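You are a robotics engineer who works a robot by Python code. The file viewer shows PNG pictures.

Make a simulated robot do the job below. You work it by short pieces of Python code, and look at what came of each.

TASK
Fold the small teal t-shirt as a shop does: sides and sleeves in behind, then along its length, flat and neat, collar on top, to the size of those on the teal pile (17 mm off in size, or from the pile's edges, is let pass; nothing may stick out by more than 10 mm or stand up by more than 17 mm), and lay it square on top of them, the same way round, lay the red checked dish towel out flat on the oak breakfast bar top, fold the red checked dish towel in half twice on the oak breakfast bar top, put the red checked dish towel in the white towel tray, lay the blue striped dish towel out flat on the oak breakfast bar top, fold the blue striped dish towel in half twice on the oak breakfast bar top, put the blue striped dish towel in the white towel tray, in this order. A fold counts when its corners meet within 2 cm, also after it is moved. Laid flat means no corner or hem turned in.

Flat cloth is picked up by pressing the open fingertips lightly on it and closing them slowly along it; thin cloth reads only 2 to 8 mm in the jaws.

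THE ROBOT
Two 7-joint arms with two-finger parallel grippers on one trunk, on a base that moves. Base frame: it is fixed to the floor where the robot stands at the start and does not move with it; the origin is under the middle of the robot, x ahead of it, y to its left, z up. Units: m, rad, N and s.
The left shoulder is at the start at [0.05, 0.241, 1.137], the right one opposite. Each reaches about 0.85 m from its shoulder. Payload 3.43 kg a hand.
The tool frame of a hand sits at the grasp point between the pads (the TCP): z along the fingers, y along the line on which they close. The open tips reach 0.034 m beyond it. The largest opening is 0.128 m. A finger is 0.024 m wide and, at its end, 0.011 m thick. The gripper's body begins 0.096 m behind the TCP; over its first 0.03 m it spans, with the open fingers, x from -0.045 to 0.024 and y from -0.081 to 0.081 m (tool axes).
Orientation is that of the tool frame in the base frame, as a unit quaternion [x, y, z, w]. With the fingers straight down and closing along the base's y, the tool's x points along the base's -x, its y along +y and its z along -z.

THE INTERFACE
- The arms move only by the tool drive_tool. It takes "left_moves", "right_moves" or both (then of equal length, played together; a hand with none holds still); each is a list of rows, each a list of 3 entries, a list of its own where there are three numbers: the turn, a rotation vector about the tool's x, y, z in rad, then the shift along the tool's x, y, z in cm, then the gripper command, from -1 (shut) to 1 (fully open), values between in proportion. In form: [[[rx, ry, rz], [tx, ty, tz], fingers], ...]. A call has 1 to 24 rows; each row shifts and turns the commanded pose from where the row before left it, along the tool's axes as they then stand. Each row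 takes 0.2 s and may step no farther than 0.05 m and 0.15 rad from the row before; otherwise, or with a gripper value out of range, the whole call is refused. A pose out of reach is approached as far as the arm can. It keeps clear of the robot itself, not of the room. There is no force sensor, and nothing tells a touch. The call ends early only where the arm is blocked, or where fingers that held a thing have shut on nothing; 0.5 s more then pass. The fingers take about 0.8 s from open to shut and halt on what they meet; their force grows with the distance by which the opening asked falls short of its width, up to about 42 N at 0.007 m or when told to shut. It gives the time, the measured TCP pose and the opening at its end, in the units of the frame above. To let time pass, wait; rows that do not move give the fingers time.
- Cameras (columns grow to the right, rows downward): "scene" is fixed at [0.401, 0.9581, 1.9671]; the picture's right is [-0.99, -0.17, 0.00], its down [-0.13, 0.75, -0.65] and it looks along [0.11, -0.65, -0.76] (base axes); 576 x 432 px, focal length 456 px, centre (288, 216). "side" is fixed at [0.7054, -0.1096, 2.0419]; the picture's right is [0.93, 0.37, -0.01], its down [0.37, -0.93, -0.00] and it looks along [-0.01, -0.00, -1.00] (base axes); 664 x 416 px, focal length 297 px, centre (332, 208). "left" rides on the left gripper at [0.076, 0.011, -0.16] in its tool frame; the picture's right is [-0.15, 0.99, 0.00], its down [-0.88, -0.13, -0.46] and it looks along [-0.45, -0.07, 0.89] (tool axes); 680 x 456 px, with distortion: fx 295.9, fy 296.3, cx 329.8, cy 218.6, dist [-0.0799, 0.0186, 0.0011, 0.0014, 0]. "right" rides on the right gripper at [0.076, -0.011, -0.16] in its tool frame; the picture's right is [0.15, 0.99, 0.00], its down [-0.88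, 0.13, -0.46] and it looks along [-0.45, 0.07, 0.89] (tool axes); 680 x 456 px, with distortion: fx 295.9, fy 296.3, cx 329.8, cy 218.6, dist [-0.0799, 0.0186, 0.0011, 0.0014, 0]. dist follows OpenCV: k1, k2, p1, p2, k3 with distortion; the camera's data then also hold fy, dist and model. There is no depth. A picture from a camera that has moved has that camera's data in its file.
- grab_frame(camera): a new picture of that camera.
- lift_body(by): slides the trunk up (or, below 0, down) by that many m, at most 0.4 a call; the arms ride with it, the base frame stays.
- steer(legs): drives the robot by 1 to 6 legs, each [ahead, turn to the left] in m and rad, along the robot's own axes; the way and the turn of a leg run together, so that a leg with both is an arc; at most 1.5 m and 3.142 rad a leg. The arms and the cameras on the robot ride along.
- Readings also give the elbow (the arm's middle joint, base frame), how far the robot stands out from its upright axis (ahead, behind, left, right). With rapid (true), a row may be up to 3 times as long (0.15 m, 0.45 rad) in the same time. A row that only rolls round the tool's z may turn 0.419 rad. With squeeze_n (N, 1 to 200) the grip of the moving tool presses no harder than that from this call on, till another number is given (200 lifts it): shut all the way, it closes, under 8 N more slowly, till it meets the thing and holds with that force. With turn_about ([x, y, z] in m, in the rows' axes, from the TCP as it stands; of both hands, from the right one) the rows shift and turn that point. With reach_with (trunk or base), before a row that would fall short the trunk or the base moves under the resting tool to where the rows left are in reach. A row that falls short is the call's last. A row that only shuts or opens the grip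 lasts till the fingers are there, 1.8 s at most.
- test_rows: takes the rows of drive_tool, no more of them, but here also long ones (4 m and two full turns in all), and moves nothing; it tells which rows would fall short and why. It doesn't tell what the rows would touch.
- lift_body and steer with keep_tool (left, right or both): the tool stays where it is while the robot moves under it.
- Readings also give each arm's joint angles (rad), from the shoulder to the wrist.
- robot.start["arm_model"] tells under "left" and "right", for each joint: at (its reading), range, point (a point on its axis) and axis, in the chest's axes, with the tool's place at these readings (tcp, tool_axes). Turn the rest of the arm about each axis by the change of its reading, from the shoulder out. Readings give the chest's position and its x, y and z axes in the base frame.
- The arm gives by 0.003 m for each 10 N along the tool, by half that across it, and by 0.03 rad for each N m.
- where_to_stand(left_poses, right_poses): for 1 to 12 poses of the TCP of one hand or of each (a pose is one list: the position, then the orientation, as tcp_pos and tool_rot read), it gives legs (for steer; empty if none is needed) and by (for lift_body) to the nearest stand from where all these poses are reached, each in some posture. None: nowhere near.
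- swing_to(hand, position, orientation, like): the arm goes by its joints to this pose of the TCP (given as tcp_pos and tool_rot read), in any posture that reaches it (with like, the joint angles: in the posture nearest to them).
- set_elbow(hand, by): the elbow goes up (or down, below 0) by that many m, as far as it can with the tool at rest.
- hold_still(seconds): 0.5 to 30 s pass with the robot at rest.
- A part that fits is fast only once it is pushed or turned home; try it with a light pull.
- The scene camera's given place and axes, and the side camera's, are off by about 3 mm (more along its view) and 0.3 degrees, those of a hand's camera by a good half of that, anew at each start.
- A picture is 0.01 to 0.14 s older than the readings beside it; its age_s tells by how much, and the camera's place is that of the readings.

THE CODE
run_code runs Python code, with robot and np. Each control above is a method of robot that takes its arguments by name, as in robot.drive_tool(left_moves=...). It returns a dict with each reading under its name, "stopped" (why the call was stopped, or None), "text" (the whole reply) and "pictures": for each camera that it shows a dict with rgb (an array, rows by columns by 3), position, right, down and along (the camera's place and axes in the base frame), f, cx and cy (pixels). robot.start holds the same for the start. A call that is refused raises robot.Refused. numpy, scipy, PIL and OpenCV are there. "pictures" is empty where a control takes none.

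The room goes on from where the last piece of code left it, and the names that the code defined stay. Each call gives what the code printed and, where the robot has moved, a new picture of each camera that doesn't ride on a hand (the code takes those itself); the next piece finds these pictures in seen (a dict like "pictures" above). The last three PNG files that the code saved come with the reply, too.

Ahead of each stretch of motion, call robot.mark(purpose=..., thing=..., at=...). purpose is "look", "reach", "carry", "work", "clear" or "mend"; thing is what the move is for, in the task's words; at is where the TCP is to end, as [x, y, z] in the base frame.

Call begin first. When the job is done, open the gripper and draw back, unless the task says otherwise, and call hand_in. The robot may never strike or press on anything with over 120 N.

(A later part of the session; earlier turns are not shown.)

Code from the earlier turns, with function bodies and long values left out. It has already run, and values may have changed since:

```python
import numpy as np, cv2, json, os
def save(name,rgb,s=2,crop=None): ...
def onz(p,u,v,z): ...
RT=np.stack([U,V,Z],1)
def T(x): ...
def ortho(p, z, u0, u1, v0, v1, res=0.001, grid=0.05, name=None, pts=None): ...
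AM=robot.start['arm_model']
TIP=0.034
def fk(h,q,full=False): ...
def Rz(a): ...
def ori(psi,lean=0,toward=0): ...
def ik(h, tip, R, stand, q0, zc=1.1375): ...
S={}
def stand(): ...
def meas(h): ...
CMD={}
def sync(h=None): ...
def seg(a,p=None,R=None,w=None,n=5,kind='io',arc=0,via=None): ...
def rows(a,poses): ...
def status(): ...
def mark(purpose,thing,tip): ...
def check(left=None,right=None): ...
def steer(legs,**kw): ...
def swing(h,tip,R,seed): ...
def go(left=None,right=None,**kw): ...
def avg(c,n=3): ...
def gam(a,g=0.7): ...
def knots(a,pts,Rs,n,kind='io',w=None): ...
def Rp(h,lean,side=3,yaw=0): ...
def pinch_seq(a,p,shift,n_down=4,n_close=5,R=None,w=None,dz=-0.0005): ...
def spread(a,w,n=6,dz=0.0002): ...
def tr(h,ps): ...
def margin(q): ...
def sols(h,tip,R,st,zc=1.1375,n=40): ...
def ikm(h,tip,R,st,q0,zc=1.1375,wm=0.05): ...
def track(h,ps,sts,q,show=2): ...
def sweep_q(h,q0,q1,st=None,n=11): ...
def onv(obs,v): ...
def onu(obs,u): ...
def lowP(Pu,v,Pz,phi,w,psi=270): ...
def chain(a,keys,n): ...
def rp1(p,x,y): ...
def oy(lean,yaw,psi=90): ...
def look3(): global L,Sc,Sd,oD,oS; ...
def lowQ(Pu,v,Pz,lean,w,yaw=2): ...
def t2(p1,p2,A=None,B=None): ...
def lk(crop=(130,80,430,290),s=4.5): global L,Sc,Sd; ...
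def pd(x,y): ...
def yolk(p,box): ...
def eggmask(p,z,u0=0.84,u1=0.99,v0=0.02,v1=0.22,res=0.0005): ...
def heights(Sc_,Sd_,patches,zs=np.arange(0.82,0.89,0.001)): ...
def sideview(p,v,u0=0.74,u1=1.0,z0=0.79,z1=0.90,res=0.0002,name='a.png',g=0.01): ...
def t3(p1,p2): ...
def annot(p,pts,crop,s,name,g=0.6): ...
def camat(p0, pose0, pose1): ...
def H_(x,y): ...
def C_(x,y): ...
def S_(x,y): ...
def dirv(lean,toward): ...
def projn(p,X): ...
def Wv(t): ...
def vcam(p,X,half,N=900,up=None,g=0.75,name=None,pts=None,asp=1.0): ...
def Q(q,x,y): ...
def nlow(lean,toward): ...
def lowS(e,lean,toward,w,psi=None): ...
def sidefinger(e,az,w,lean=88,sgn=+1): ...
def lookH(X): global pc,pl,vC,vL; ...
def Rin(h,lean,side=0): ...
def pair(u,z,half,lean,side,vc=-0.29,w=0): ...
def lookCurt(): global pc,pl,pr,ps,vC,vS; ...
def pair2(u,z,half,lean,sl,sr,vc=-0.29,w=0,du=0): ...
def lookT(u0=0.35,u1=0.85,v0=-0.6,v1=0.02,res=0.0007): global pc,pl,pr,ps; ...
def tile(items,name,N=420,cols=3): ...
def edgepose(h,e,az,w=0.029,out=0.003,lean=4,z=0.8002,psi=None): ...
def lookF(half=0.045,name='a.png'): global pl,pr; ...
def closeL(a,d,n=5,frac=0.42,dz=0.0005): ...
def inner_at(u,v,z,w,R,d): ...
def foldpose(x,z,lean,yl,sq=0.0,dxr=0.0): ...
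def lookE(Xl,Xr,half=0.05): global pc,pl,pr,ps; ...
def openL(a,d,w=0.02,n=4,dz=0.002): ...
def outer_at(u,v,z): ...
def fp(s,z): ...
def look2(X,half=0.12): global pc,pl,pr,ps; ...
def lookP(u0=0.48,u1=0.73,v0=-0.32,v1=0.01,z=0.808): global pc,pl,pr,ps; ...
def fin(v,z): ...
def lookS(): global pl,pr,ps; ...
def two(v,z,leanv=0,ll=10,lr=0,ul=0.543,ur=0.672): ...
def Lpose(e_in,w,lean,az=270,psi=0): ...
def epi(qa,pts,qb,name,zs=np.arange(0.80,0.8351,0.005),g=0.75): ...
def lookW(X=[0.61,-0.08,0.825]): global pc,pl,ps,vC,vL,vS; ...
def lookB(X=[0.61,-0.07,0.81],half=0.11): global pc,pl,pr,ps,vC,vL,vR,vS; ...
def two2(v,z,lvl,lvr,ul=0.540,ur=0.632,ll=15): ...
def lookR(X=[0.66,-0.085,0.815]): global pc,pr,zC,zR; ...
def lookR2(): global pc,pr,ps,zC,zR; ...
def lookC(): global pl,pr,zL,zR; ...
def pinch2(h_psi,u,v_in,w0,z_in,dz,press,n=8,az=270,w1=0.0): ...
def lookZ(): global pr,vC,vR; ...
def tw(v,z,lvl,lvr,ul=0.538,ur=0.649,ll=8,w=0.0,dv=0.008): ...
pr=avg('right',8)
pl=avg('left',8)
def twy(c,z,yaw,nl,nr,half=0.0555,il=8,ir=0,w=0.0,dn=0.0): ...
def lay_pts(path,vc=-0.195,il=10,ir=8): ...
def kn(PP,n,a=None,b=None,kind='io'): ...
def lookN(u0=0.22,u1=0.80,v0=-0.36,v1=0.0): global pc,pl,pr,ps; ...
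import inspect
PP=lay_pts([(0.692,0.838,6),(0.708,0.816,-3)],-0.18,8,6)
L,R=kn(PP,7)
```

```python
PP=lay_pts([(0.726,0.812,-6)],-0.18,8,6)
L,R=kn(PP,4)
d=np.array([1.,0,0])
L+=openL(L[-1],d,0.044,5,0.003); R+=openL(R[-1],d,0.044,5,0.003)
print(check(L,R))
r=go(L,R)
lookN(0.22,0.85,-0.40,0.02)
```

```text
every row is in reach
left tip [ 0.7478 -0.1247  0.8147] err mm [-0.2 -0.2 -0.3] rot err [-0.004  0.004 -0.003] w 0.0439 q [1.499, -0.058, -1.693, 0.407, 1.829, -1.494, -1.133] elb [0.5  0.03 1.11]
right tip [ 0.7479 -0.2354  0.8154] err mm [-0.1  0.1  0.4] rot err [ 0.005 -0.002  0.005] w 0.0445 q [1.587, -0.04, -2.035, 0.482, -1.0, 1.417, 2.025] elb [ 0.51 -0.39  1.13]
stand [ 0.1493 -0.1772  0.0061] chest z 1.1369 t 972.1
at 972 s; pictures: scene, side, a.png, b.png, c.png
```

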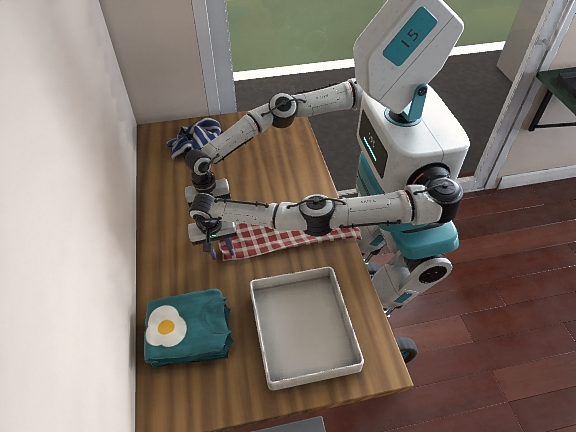

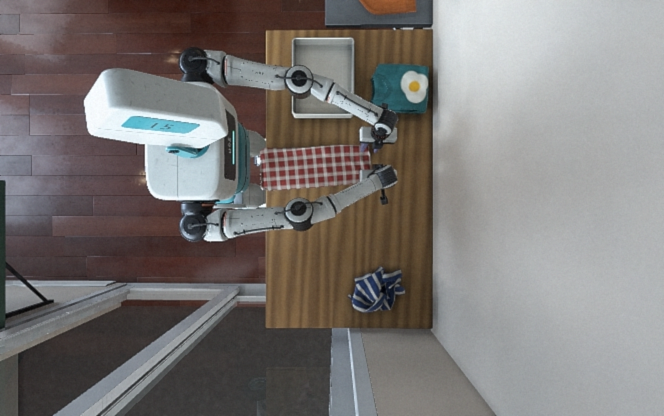

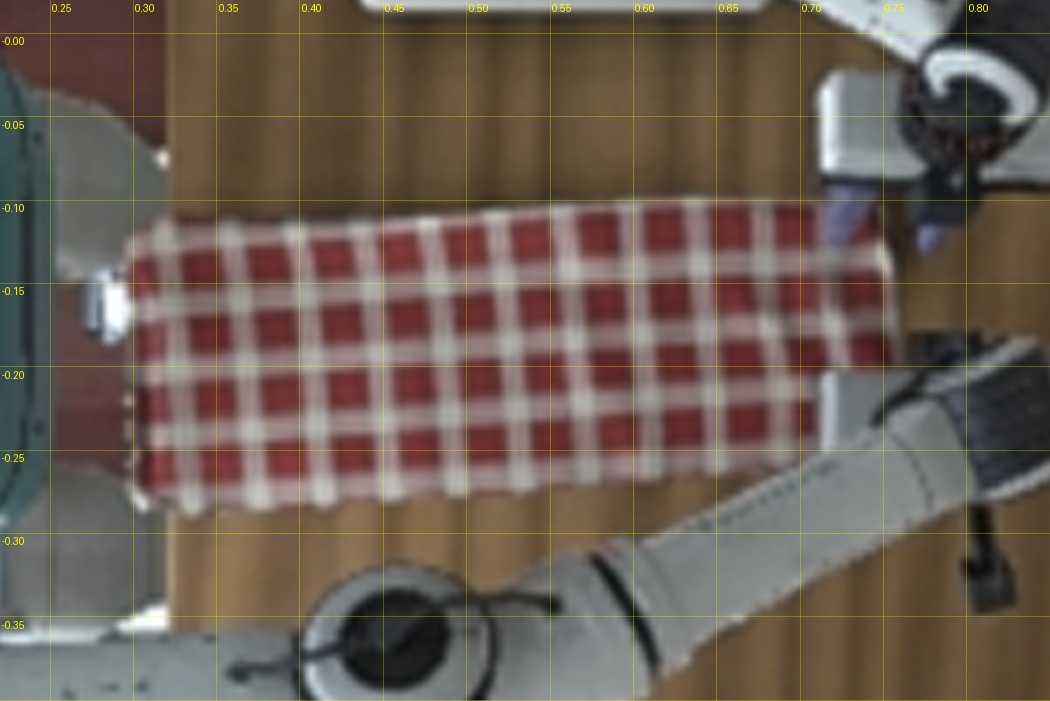

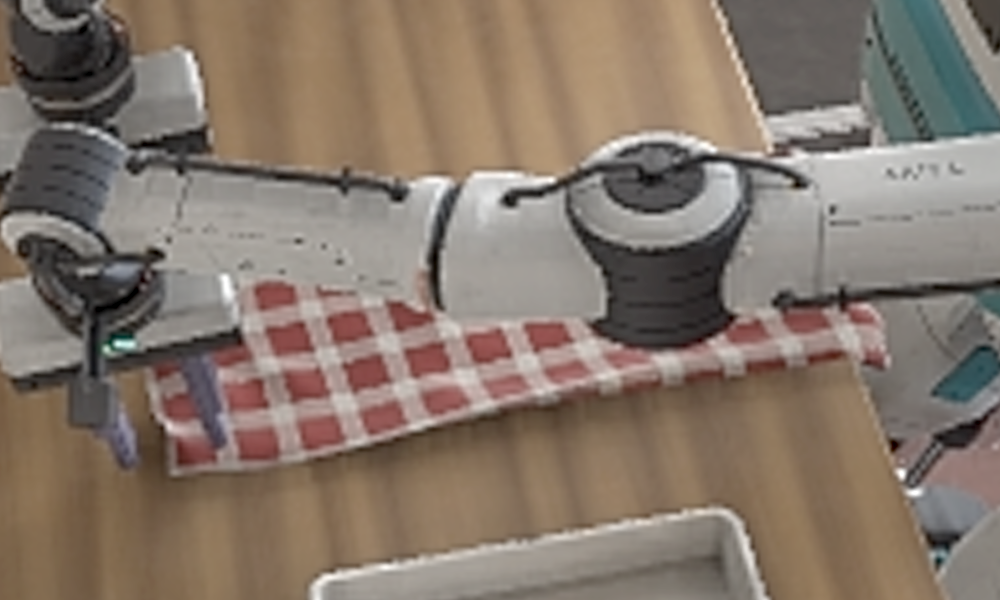

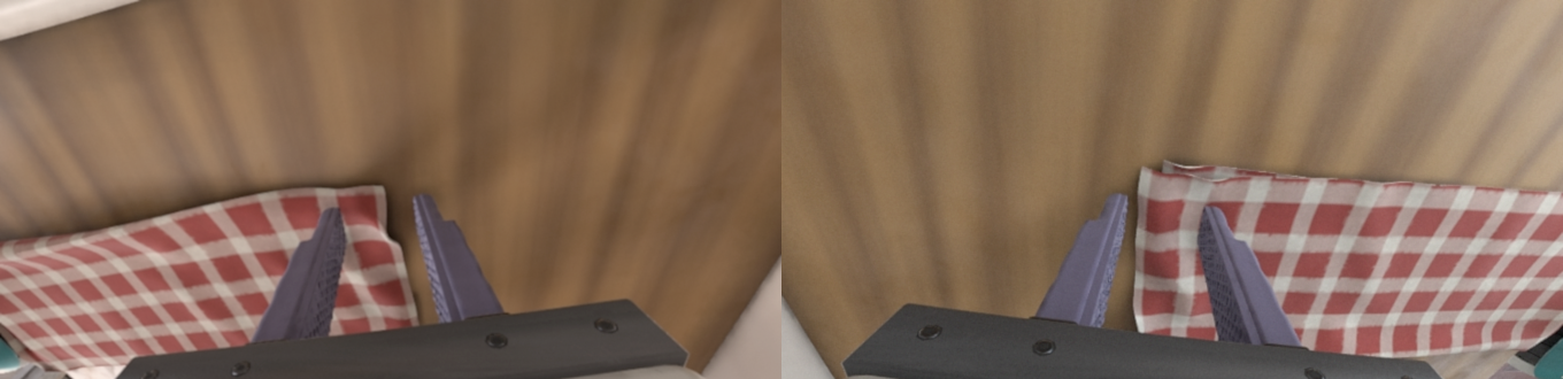

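```python
for z in (0.803,0.81):
    print(z,'top',T(onz(pr,314.3,146,z)).round(4),'low',T(onz(pr,332.6,140,z)).round(4),'crease',T(onz(pl,384/1.15,186/1.15,z)).round(4))
vR=vcam(pr,[0.70,-0.24,0.805],0.09,1000,name='a.png',up=[0,-1,0],asp=0.6)
vL=vcam(pl,[0.70,-0.12,0.805],0.09,1000,name='b.png',up=[0,1,0],asp=0.6)
```

```text
0.803 top [ 0.7613 -0.2615  0.803 ] low [ 0.7496 -0.2672  0.803 ] crease [ 0.7518 -0.1093  0.803 ]
0.81 top [ 0.7619 -0.264   0.81  ] low [ 0.7506 -0.2696  0.81  ] crease [ 0.7528 -0.1061  0.81  ]
at 972 s; pictures: a.png, b.png
```

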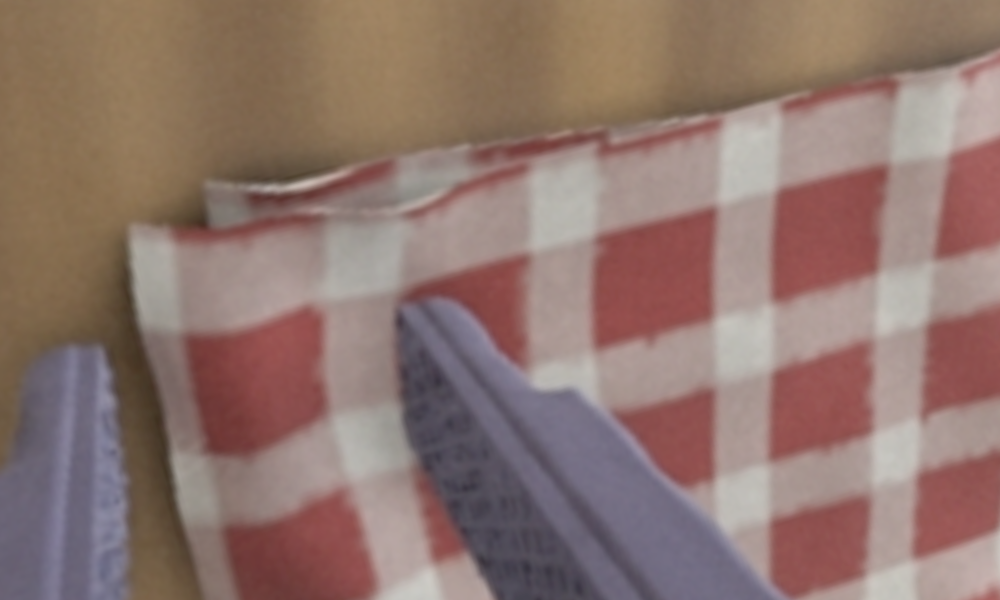

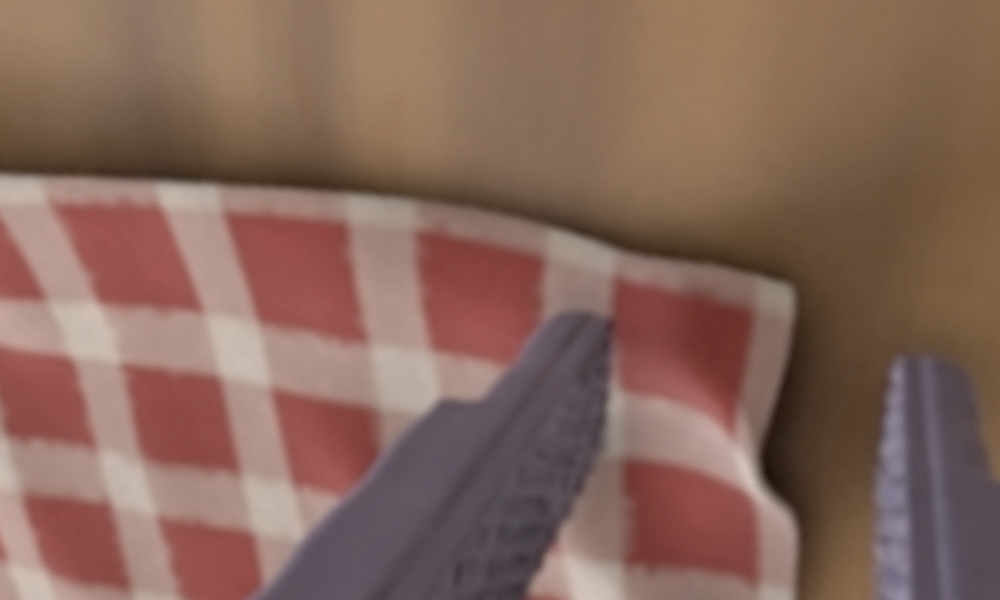

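```python
mark('reach','red checked dish towel',(0.30,-0.25,0.87))
P1=twy([0.746,-0.18],0.845,-90,4,4,il=8,ir=6,w=0.044)
P2=twy([0.67,-0.188],0.875,-90,-15,-15,il=8,ir=6,w=0.044)
P3=twy([0.585,-0.196],0.865,-90,-35,-35,il=8,ir=6,w=0.044)
L,R=kn([P1,P2,P3],10)
print(check(L,R))
q=S_q=None
for h,ps_ in (('left',L),('right',R)):
    q0=np.array(LAST[h+'_joints']) if 'LAST' in globals() and (h+'_joints') in LAST else None
```

```text
every row is in reach
at 972 s; pictures: scene, side
```

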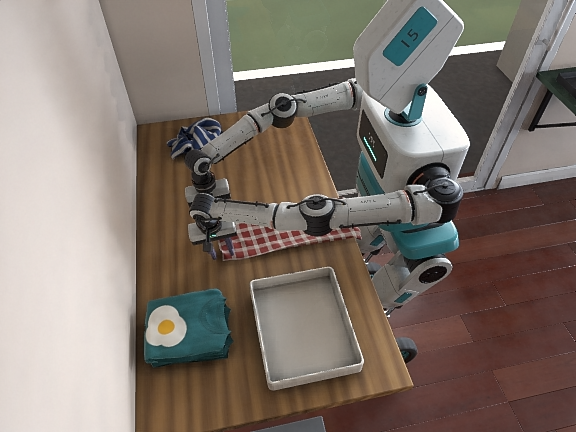

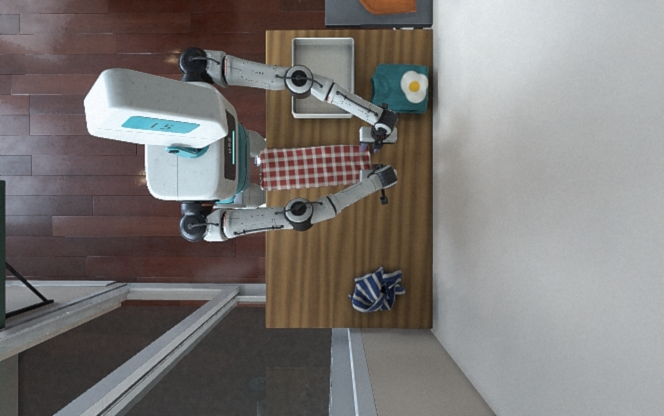

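```python
for bu in (-0.15,-0.22,-0.30):
  for ln in (0,35,50,65):
    o=[]
    PPp=twy([0.312,-0.196],0.803,-90,-ln,-ln,il=8,ir=6,w=0.0)
    for h,pp in zip(('left','right'),PPp):
        q,e,el=ik(h,pp[0],pp[1],(bu,-0.178,0.006),S[h+'_joint angles'] if False else {'left':[1.693,0.356,-1.812,1.419,1.567,-1.157,-0.496],'right':[1.93,0.269,-2.173,1.436,-1.299,0.934,2.634]}[h])
        o.append((q.round(2).tolist(),round(e,4)))
    print(bu,ln,o)
print(AM['right']['range'])
```

```text
-0.15 0 [([1.62, 0.38, -1.84, 1.62, 1.65, -1.18, -0.37], np.float64(0.0)), ([1.89, 0.36, -2.21, 1.67, -1.23, 0.95, 2.69], np.float64(0.0))]
-0.15 35 [([1.46, 0.44, -1.87, 2.12, 0.66, -1.35, 0.3], np.float64(0.0)), ([0.89, 0.57, -1.3, 2.19, -2.71, 1.61, 2.98], np.float64(0.0))]
-0.15 50 [([1.34, 0.37, -1.98, 2.18, 0.25, -1.56, 0.46], np.float64(0.0)), ([0.89, 0.6, -1.37, 2.23, -2.84, 1.57, 2.98], np.float64(0.0127))]
-0.15 65 [([1.29, 0.23, -2.18, 2.11, -0.04, -1.78, 0.62], np.float64(0.0)), ([0.98, 0.63, -1.46, 2.24, -2.84, 1.54, 2.98], np.float64(0.0305))]
-0.22 0 [([1.57, 0.27, -1.79, 1.27, 1.72, -1.24, -0.61], np.float64(0.0)), ([1.78, 0.28, -2.14, 1.33, -1.15, 1.06, 2.46], np.float64(0.0))]
-0.22 35 [([1.49, 0.42, -1.86, 1.89, 0.75, -1.18, 0.14], np.float64(0.0)), ([1.12, 0.56, -1.44, 1.95, -2.55, 1.4, 2.98], np.float64(0.0))]
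-0.22 50 [([1.37, 0.4, -1.92, 1.98, 0.31, -1.36, 0.34], np.float64(0.0)), ([0.98, 0.57, -1.41, 2.03, -2.84, 1.42, 2.98], np.float64(0.0068))]
-0.22 65 [([1.31, 0.3, -2.09, 1.95, -0.02, -1.54, 0.53], np.float64(0.0)), ([1.06, 0.59, -1.49, 2.04, -2.84, 1.37, 2.98], np.float64(0.0232))]
-0.3 0 [([1.5, 0.02, -1.71, 0.64, 1.75, -1.35, -0.98], np.float64(0.0)), ([1.63, 0.1, -2.04, 0.76, -1.09, 1.24, 2.15], np.float64(0.0))]
-0.3 35 [([1.53, 0.35, -1.88, 1.57, 0.89, -1.0, -0.05], np.float64(0.0)), ([1.42, 0.47, -1.73, 1.64, -2.32, 1.1, 2.98], np.float64(0.0))]
-0.3 50 [([1.39, 0.37, -1.87, 1.71, 0.4, -1.14, 0.21], np.float64(0.0)), ([1.07, 0.5, -1.46, 1.77, -2.84, 1.23, 2.98], np.float64(0.0016))]
-0.3 65 [([1.32, 0.31, -2.0, 1.71, 0.02, -1.29, 0.44], np.float64(0.0)), ([1.13, 0.52, -1.54, 1.77, -2.84, 1.19, 2.98], np.float64(0.0167))]
[[-1.15192, 2.96706], [-0.40143, 2.56563], [-2.56563, 2.56563], [0.03491, 2.51327], [-2.86234, 2.86234], [-2.00713, 2.00713], [-3.00197, 3.00197]]
at 972 s; pictures: none, as the robot has not moved
```

```python
P1=twy([0.744,-0.18],0.85,-90,3,3,il=8,ir=6,w=0.044)
P2=twy([0.69,-0.188],0.895,-90,-15,-15,il=8,ir=6,w=0.044)
L,R=kn([P1,P2],7)
r=go(L,R)
r=steer([[-0.38,0]]); status()
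pl=avg('left',5); pr=avg('right',5); ps=avg('side',6)
vR=vcam(pr,[0.32,-0.24,0.80],0.10,1000,name='b.png',asp=0.7)
vL=vcam(pl,[0.32,-0.15,0.80],0.10,1000,name='c.png',asp=0.7)
ortho(ps,0.802,0.22,0.85,-0.4,0.02,res=0.0006,name='a.png');
```

```text
left tip [ 0.6898 -0.133   0.895 ] err mm [-0.2 -0.5 -0. ] rot err [ 0.001 -0.001 -0.   ] w 0.0439 q [1.778, 0.393, -1.801, 1.585, 1.569, -1.194, -0.372] elb [0.48 0.17 1.19]
right tip [ 0.6896 -0.2432  0.8949] err mm [-0.4  0.3 -0.1] rot err [ 0.002 -0.001 -0.002] w 0.0445 q [2.047, 0.34, -2.168, 1.621, -1.319, 0.955, 2.731] elb [ 0.47 -0.5   1.26]
stand [ 0.1493 -0.1772  0.0061] chest z 1.1377 t 974.4
left tip [ 0.3287 -0.1376  0.894 ] err mm [0. 0. 0.] rot err [0. 0. 0.] w 0.0439 q [1.778, 0.394, -1.801, 1.585, 1.567, -1.194, -0.374] elb [0.12 0.16 1.19]
right tip [ 0.3282 -0.2483  0.8948] err mm [0. 0. 0.] rot err [0. 0. 0.] w 0.0445 q [2.047, 0.34, -2.168, 1.62, -1.318, 0.956, 2.73] elb [ 0.1  -0.51  1.26]
stand [-0.2166 -0.1795  0.0041] chest z 1.1377 t 976.8
at 977 s; pictures: scene, side, b.png, c.png, a.png
```

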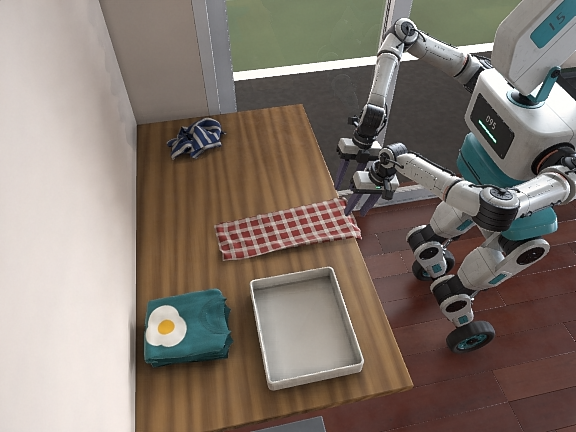

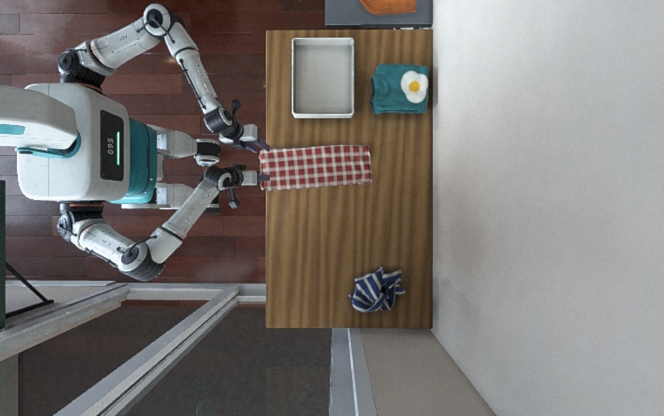

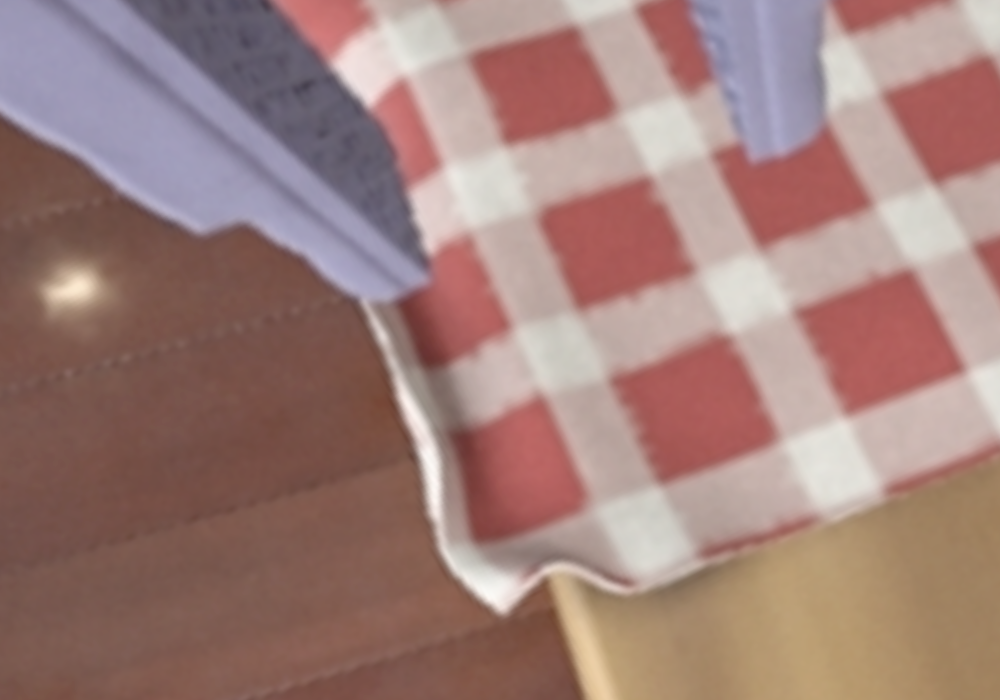

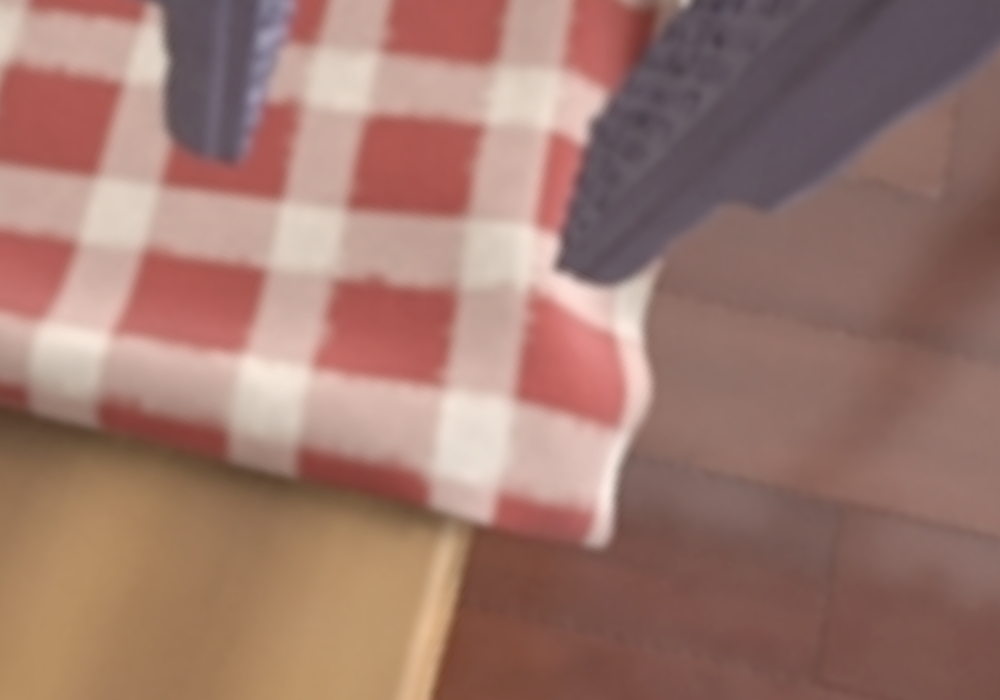

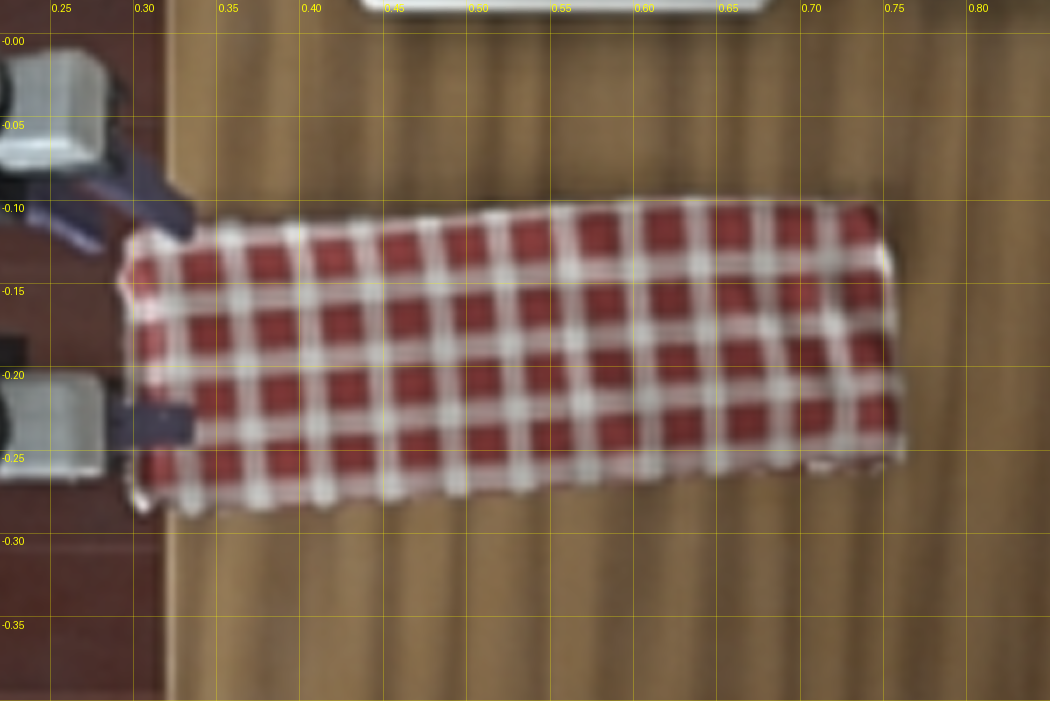

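```python
status()
st=stand()
PH=twy([0.275,-0.20],0.85,-90,-55,-55,il=8,ir=6,w=0.06)
qn,e,el=ik('right',PH[1][0],PH[1][1],st,[1.37,0.4,-1.92,1.98,0.31,-1.36,0.34]);print(qn.round(2),e,el)
ql,e,el=ik('left',PH[0][0],PH[0][1],st,S['left_joint angles']);print(ql.round(2),e,el)
q0=np.array(S['right_joint angles'])
B=Rz(st[2])
for s in np.linspace(0,1,9):
    a,b=fk('right',q0+(qn-q0)*s); print(round(s,2),(B@(a+TIP*b[:,2])+np.array([st[0],st[1],1.1375])).round(3))
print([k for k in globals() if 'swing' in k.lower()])
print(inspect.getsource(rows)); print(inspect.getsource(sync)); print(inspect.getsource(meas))
```

```text
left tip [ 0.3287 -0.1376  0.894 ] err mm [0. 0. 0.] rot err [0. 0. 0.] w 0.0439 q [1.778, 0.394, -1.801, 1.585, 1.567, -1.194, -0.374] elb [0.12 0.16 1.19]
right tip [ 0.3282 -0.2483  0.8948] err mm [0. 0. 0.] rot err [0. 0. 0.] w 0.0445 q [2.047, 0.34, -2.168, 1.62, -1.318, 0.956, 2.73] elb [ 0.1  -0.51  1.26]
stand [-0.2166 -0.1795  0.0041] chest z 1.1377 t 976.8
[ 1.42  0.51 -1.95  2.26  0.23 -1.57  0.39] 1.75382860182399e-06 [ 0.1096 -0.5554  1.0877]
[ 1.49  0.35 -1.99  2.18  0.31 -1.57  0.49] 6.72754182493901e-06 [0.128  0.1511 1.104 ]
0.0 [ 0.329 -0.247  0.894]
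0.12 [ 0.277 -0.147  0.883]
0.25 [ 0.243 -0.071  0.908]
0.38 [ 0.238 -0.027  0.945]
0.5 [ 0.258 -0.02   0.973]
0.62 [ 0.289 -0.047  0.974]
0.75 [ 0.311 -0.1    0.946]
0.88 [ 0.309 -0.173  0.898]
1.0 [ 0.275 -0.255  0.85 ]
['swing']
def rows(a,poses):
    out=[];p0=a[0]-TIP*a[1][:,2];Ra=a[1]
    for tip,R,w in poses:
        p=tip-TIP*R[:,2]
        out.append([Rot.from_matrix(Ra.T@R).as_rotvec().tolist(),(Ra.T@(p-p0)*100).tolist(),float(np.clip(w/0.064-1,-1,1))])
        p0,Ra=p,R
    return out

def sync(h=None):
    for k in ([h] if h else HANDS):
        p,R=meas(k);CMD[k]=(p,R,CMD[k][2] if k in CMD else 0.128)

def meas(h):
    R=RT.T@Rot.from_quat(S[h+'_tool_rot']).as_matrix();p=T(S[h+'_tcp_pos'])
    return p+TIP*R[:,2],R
at 977 s; pictures: none, as the robot has not moved
```

```python
mark('reach','red checked dish towel',(0.262,-0.135,0.83))
Rl=twy([0,0],0,-90,-60,-60,il=8,ir=6)[0][1]
L=knots(CMD['left'],[(0.29,-0.135,0.872),(0.262,-0.133,0.83)],[twy([0,0],0,-90,-40,-40,il=8,ir=6)[0][1],Rl],8,w=[0.052,0.06])
print(check(L,None))
r=go(L,None)
pl=avg('left',5)
vL=vcam(pl,[0.305,-0.20,0.795],0.10,1100,name='a.png',asp=0.6)
save('b.png',gam(pl['rgb'],0.8),1.5)
```

```text
every row is in reach
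left tip [ 0.2609 -0.1329  0.8304] err mm [-1.1  0.1  0.4] rot err [0.003 0.002 0.001] w 0.0587 q [1.541, 0.246, -2.218, 2.19, 0.211, -1.641, 0.716] elb [0.14 0.12 1.12]
right tip [ 0.3272 -0.2483  0.895 ] err mm [-1.1  0.   0.2] rot err [-0.003  0.001 -0.   ] w 0.0445 q [2.047, 0.339, -2.168, 1.618, -1.318, 0.956, 2.73] elb [ 0.1  -0.51  1.26]
stand [-0.2172 -0.1795  0.0041] chest z 1.1377 t 978.7
at 979 s; pictures: scene, side, a.png, b.png
```

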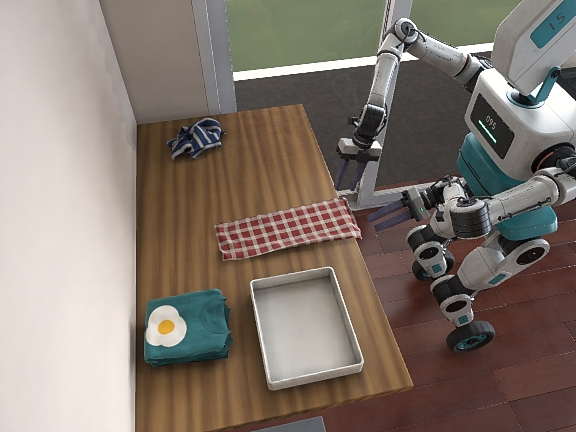

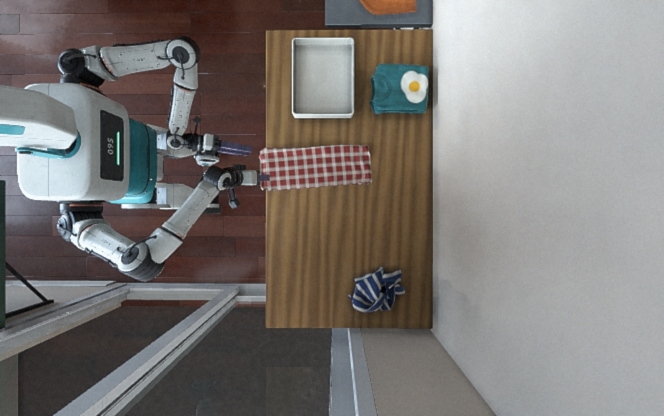

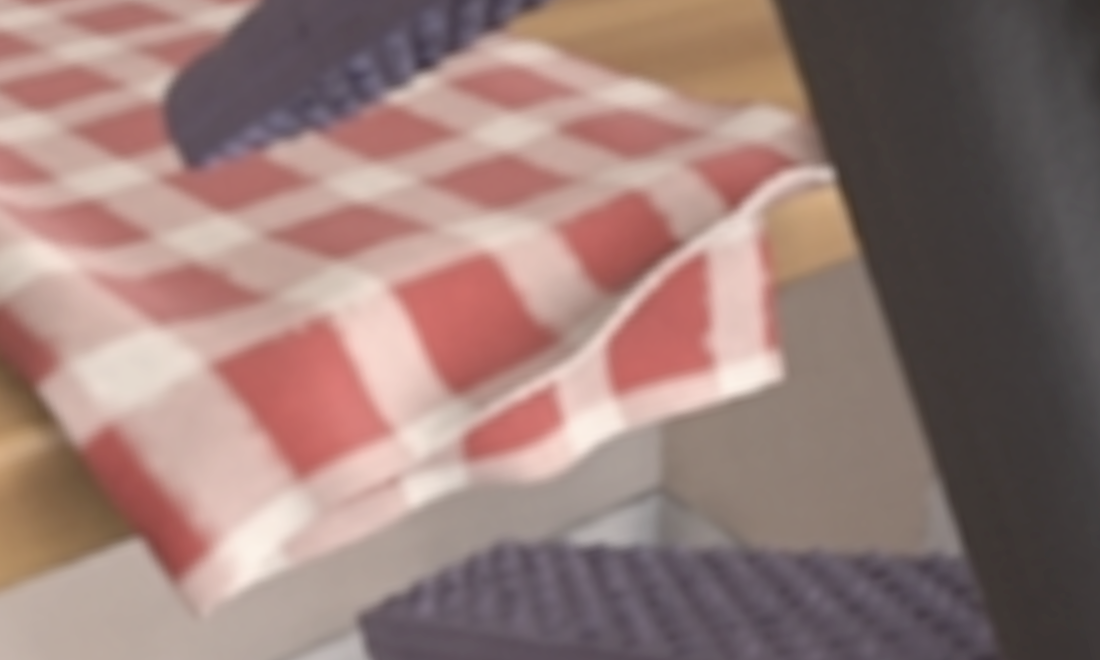

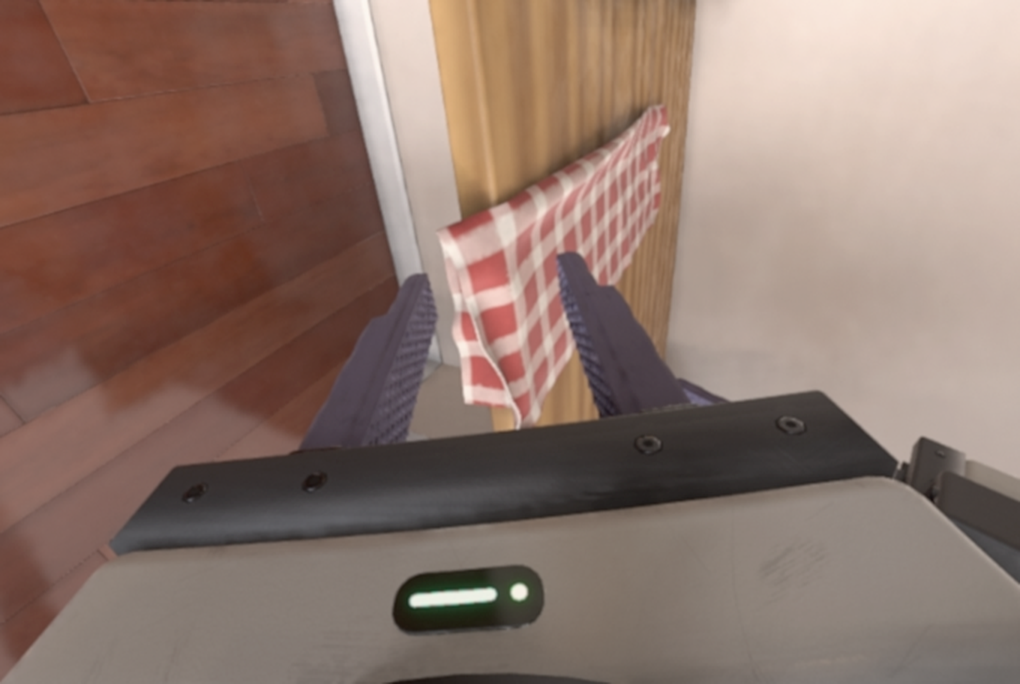

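```python
def onu(p,x,y,u):
    C=T(p['position']);d=np.array(p['along'])+(x-p['cx'])/p['f']*np.array(p['right'])+(y-p['cy'])/p['f']*np.array(p['down']);d=RT.T@d
    return C+d*(u-C[0])/d[0]
for u in (0.295,0.303,0.31,0.316):
    print(u,'c4',onu(vL,783,378,u).round(4),'crease',onu(vL,203,612,u).round(4),'hem3',onu(vL,830,175,u).round(4))
print('table edge low',onu(vL,850,258,0.318).round(4),onu(vL,10,585,0.318).round(4),'top',onu(vL,835,200,0.318).round(4),onu(vL,5,440,0.318).round(4))
pr=avg('right',5);ps=avg('side',8);pc=avg('scene',10)
vR=vcam(pr,[0.32,-0.26,0.80],0.07,1000,name='a.png',asp=0.7)
vC=vcam(pc,[0.34,-0.2,0.80],0.13,1000,name='b.png',asp=0.7,g=0.7)
```

```text
0.295 c4 [ 0.295  -0.2517  0.7713] crease [ 0.295  -0.1231  0.7739] hem3 [ 0.295  -0.2603  0.8133]
0.303 c4 [ 0.303  -0.2603  0.7646] crease [ 0.303  -0.1264  0.7674] hem3 [ 0.303  -0.2693  0.8084]
0.31 c4 [ 0.31   -0.2679  0.7588] crease [ 0.31   -0.1293  0.7616] hem3 [ 0.31   -0.2772  0.8041]
0.316 c4 [ 0.316  -0.2744  0.7538] crease [ 0.316  -0.1318  0.7567] hem3 [ 0.316  -0.2839  0.8004]
table edge low [ 0.318  -0.2953  0.7767] [ 0.318  -0.101   0.7757] top [ 0.318  -0.2885  0.7927] [ 0.318  -0.1045  0.8016]
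at 979 s; pictures: a.png, b.png
```

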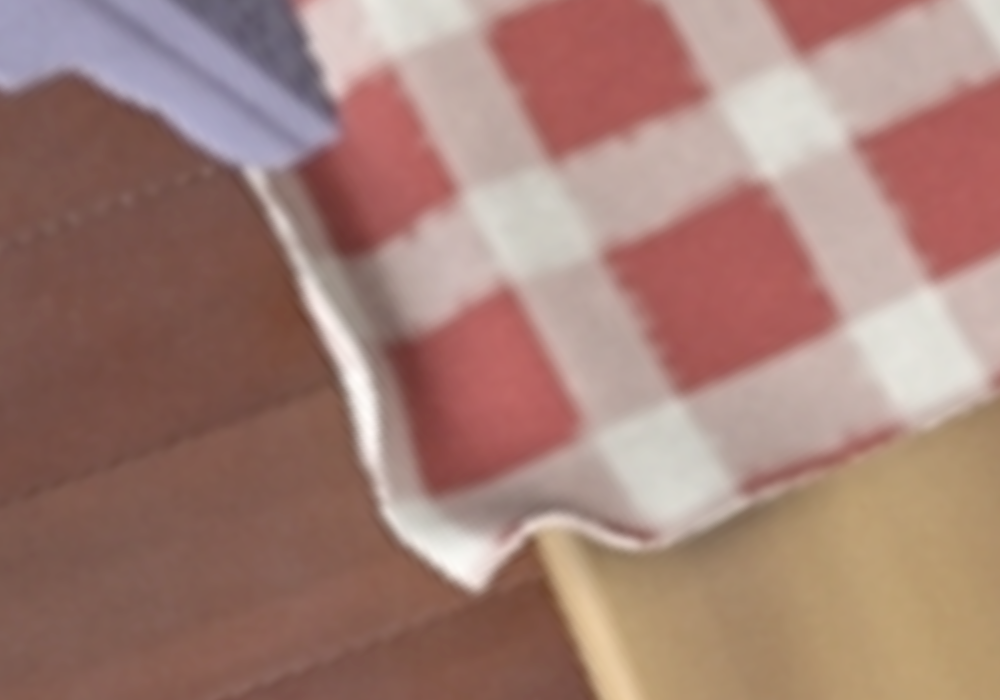

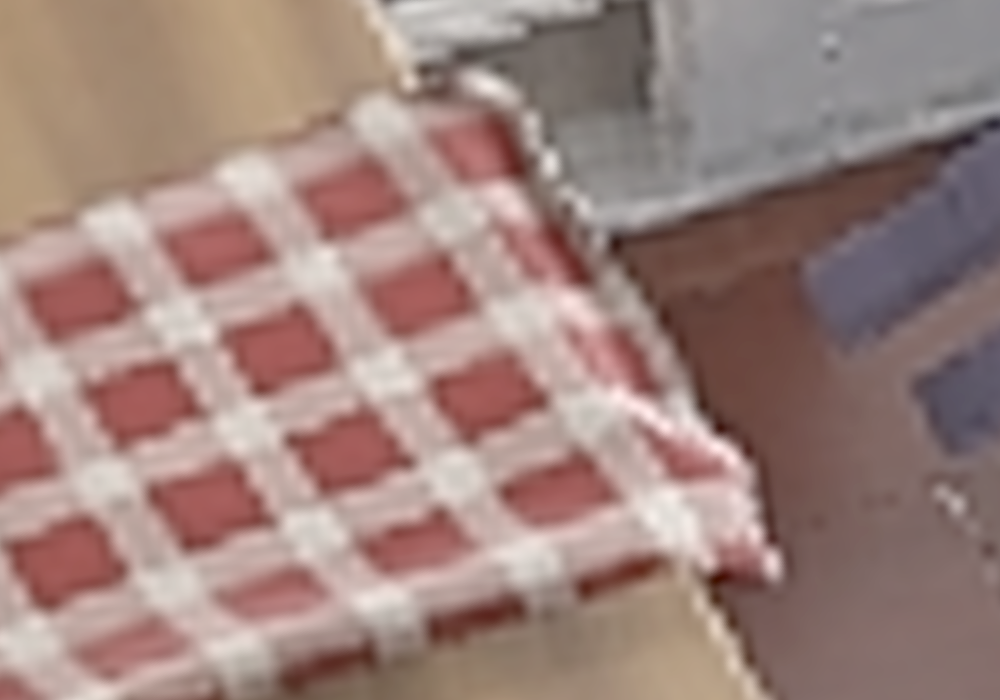

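```python
Rr=twy([0,0],0,-90,-58,-58,il=8,ir=8)[1][1]
tgt=np.array([0.262,-0.335,0.855])
st=stand()
qn,e,el=ik('right',tgt,Rr,st,[1.42,0.51,-1.95,2.26,0.23,-1.57,0.39]);print(qn.round(2),e,el)
q0=np.array(S['right_joint angles']);B=Rz(st[2])
for s in np.linspace(0,1,9):
    a,b=fk('right',q0+(qn-q0)*s); print(round(s,2),(B@(a+TIP*b[:,2])+np.array([st[0],st[1],1.1375])).round(3),b[:,2].round(2))
```

```text
[ 1.45  0.83 -2.08  2.42  0.02 -1.44  0.38] 2.542304244541985e-06 [ 0.0532 -0.6371  1.1002]
0.0 [ 0.329 -0.247  0.895] [ 0.26  0.1  -0.96]
0.12 [ 0.28  -0.169  0.877] [ 0.15  0.43 -0.89]
0.25 [ 0.247 -0.109  0.893] [ 0.11  0.69 -0.71]
0.38 [ 0.239 -0.078  0.923] [ 0.18  0.85 -0.5 ]
0.5 [ 0.254 -0.079  0.949] [ 0.35  0.88 -0.32]
0.62 [ 0.28  -0.111  0.954] [ 0.56  0.8  -0.24]
0.75 [ 0.299 -0.17   0.935] [ 0.74  0.61 -0.27]
0.88 [ 0.296 -0.248  0.897] [ 0.85  0.36 -0.38]
1.0 [ 0.262 -0.335  0.855] [ 0.85  0.07 -0.53]
at 979 s; pictures: none, as the robot has not moved
```

```python
for tip1,ln,tw_ in (((0.33,-0.34,0.92),40,50),((0.32,-0.36,0.92),50,45),((0.31,-0.36,0.93),55,55),((0.31,-0.40,0.93),45,55)):
    R1=ori(90,ln,tw_)
    q1,e,el=ik('right',tip1,R1,st,q0);print(tip1,ln,tw_,q1.round(2),e)
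    pts=[]
    for s in np.linspace(0,1,7):
        a,b=fk('right',q1+(qn-q1)*s); pts.append((B@(a+TIP*b[:,2])+np.array([st[0],st[1],1.1375])).round(3).tolist())
    print('   ',pts)
```

```text
(0.33, -0.34, 0.92) 40 50 [ 2.    1.   -2.15  1.9  -1.35  0.61  2.35] 3.151353888779971e-06
    [[0.33, -0.34, 0.92], [0.306, -0.247, 0.945], [0.299, -0.199, 0.977], [0.308, -0.193, 0.99], [0.318, -0.221, 0.968], [0.307, -0.271, 0.916], [0.262, -0.335, 0.855]]
(0.32, -0.36, 0.92) 50 45 [ 2.01  1.17 -2.24  2.04 -1.59  0.39  2.42] 4.317743834754406e-06
    [[0.32, -0.36, 0.92], [0.296, -0.273, 0.955], [0.292, -0.229, 0.991], [0.303, -0.223, 1.004], [0.315, -0.246, 0.979], [0.306, -0.285, 0.922], [0.262, -0.335, 0.855]]
(0.31, -0.36, 0.93) 55 55 [ 1.78  1.27 -1.99  1.96 -1.07  0.46  1.89] 7.267135363990404e-06
    [[0.31, -0.36, 0.93], [0.317, -0.297, 0.962], [0.324, -0.264, 0.98], [0.331, -0.257, 0.976], [0.328, -0.269, 0.948], [0.306, -0.297, 0.902], [0.262, -0.335, 0.855]]
(0.31, -0.4, 0.93) 45 55 [ 1.94  1.25 -2.06  1.88 -1.11  0.69  1.96] 4.867963444423437e-06
    [[0.31, -0.4, 0.93], [0.317, -0.314, 0.959], [0.324, -0.265, 0.982], [0.332, -0.249, 0.983], [0.331, -0.26, 0.956], [0.31, -0.291, 0.907], [0.262, -0.335, 0.855]]
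at 979 s; pictures: none, as the robot has not moved
```

```python
print(S['t'])
mark('reach','red checked dish towel',tgt)
R=seg(CMD['right'],(0.31,-0.35,0.925),ori(90,52,52),0.06,n=7)
print(check(None,R))
r=go(None,R)
swing('right',tgt,Rr,qn)
pr=avg('right',5);pl=avg('left',5)
vR=vcam(pr,[0.305,-0.22,0.795],0.09,1100,name='a.png',asp=0.6)
vL=vcam(pl,[0.305,-0.20,0.795],0.10,1100,name='b.png',asp=0.6)
save('c.png',gam(pr['rgb'],0.8),1.3)
```

```text
978.7
every row is in reach
left tip [ 0.2609 -0.133   0.8303] err mm [-1.1 -0.   0.3] rot err [0.002 0.004 0.001] w 0.0587 q [1.539, 0.246, -2.218, 2.189, 0.213, -1.639, 0.716] elb [0.14 0.12 1.12]
right tip [ 0.3091 -0.3507  0.9261] err mm [-0.9 -0.7  1.1] rot err [ 0.001 -0.     0.002] w 0.0604 q [1.876, 1.211, -2.086, 2.0, -1.281, 0.431, 2.122] elb [-0.05 -0.7   1.17]
stand [-0.2172 -0.1795  0.0041] chest z 1.1386 t 980.5
left tip [ 0.2609 -0.133   0.8302] err mm [-1.1 -0.   0.2] rot err [0.002 0.004 0.001] w 0.0587 q [1.539, 0.246, -2.218, 2.189, 0.213, -1.639, 0.716] elb [0.14 0.12 1.12]
right tip [ 0.262  -0.3345  0.8553] err mm [0. 0. 0.] rot err [0. 0. 0.] w 0.0604 q [1.381, 0.85, -2.011, 2.414, 0.01, -1.435, 0.328] elb [ 0.04 -0.64  1.09]
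stand [-0.2172 -0.1795  0.0041] chest z 1.1386 t 983.5
at 984 s; pictures: scene, side, a.png, b.png, c.png
```

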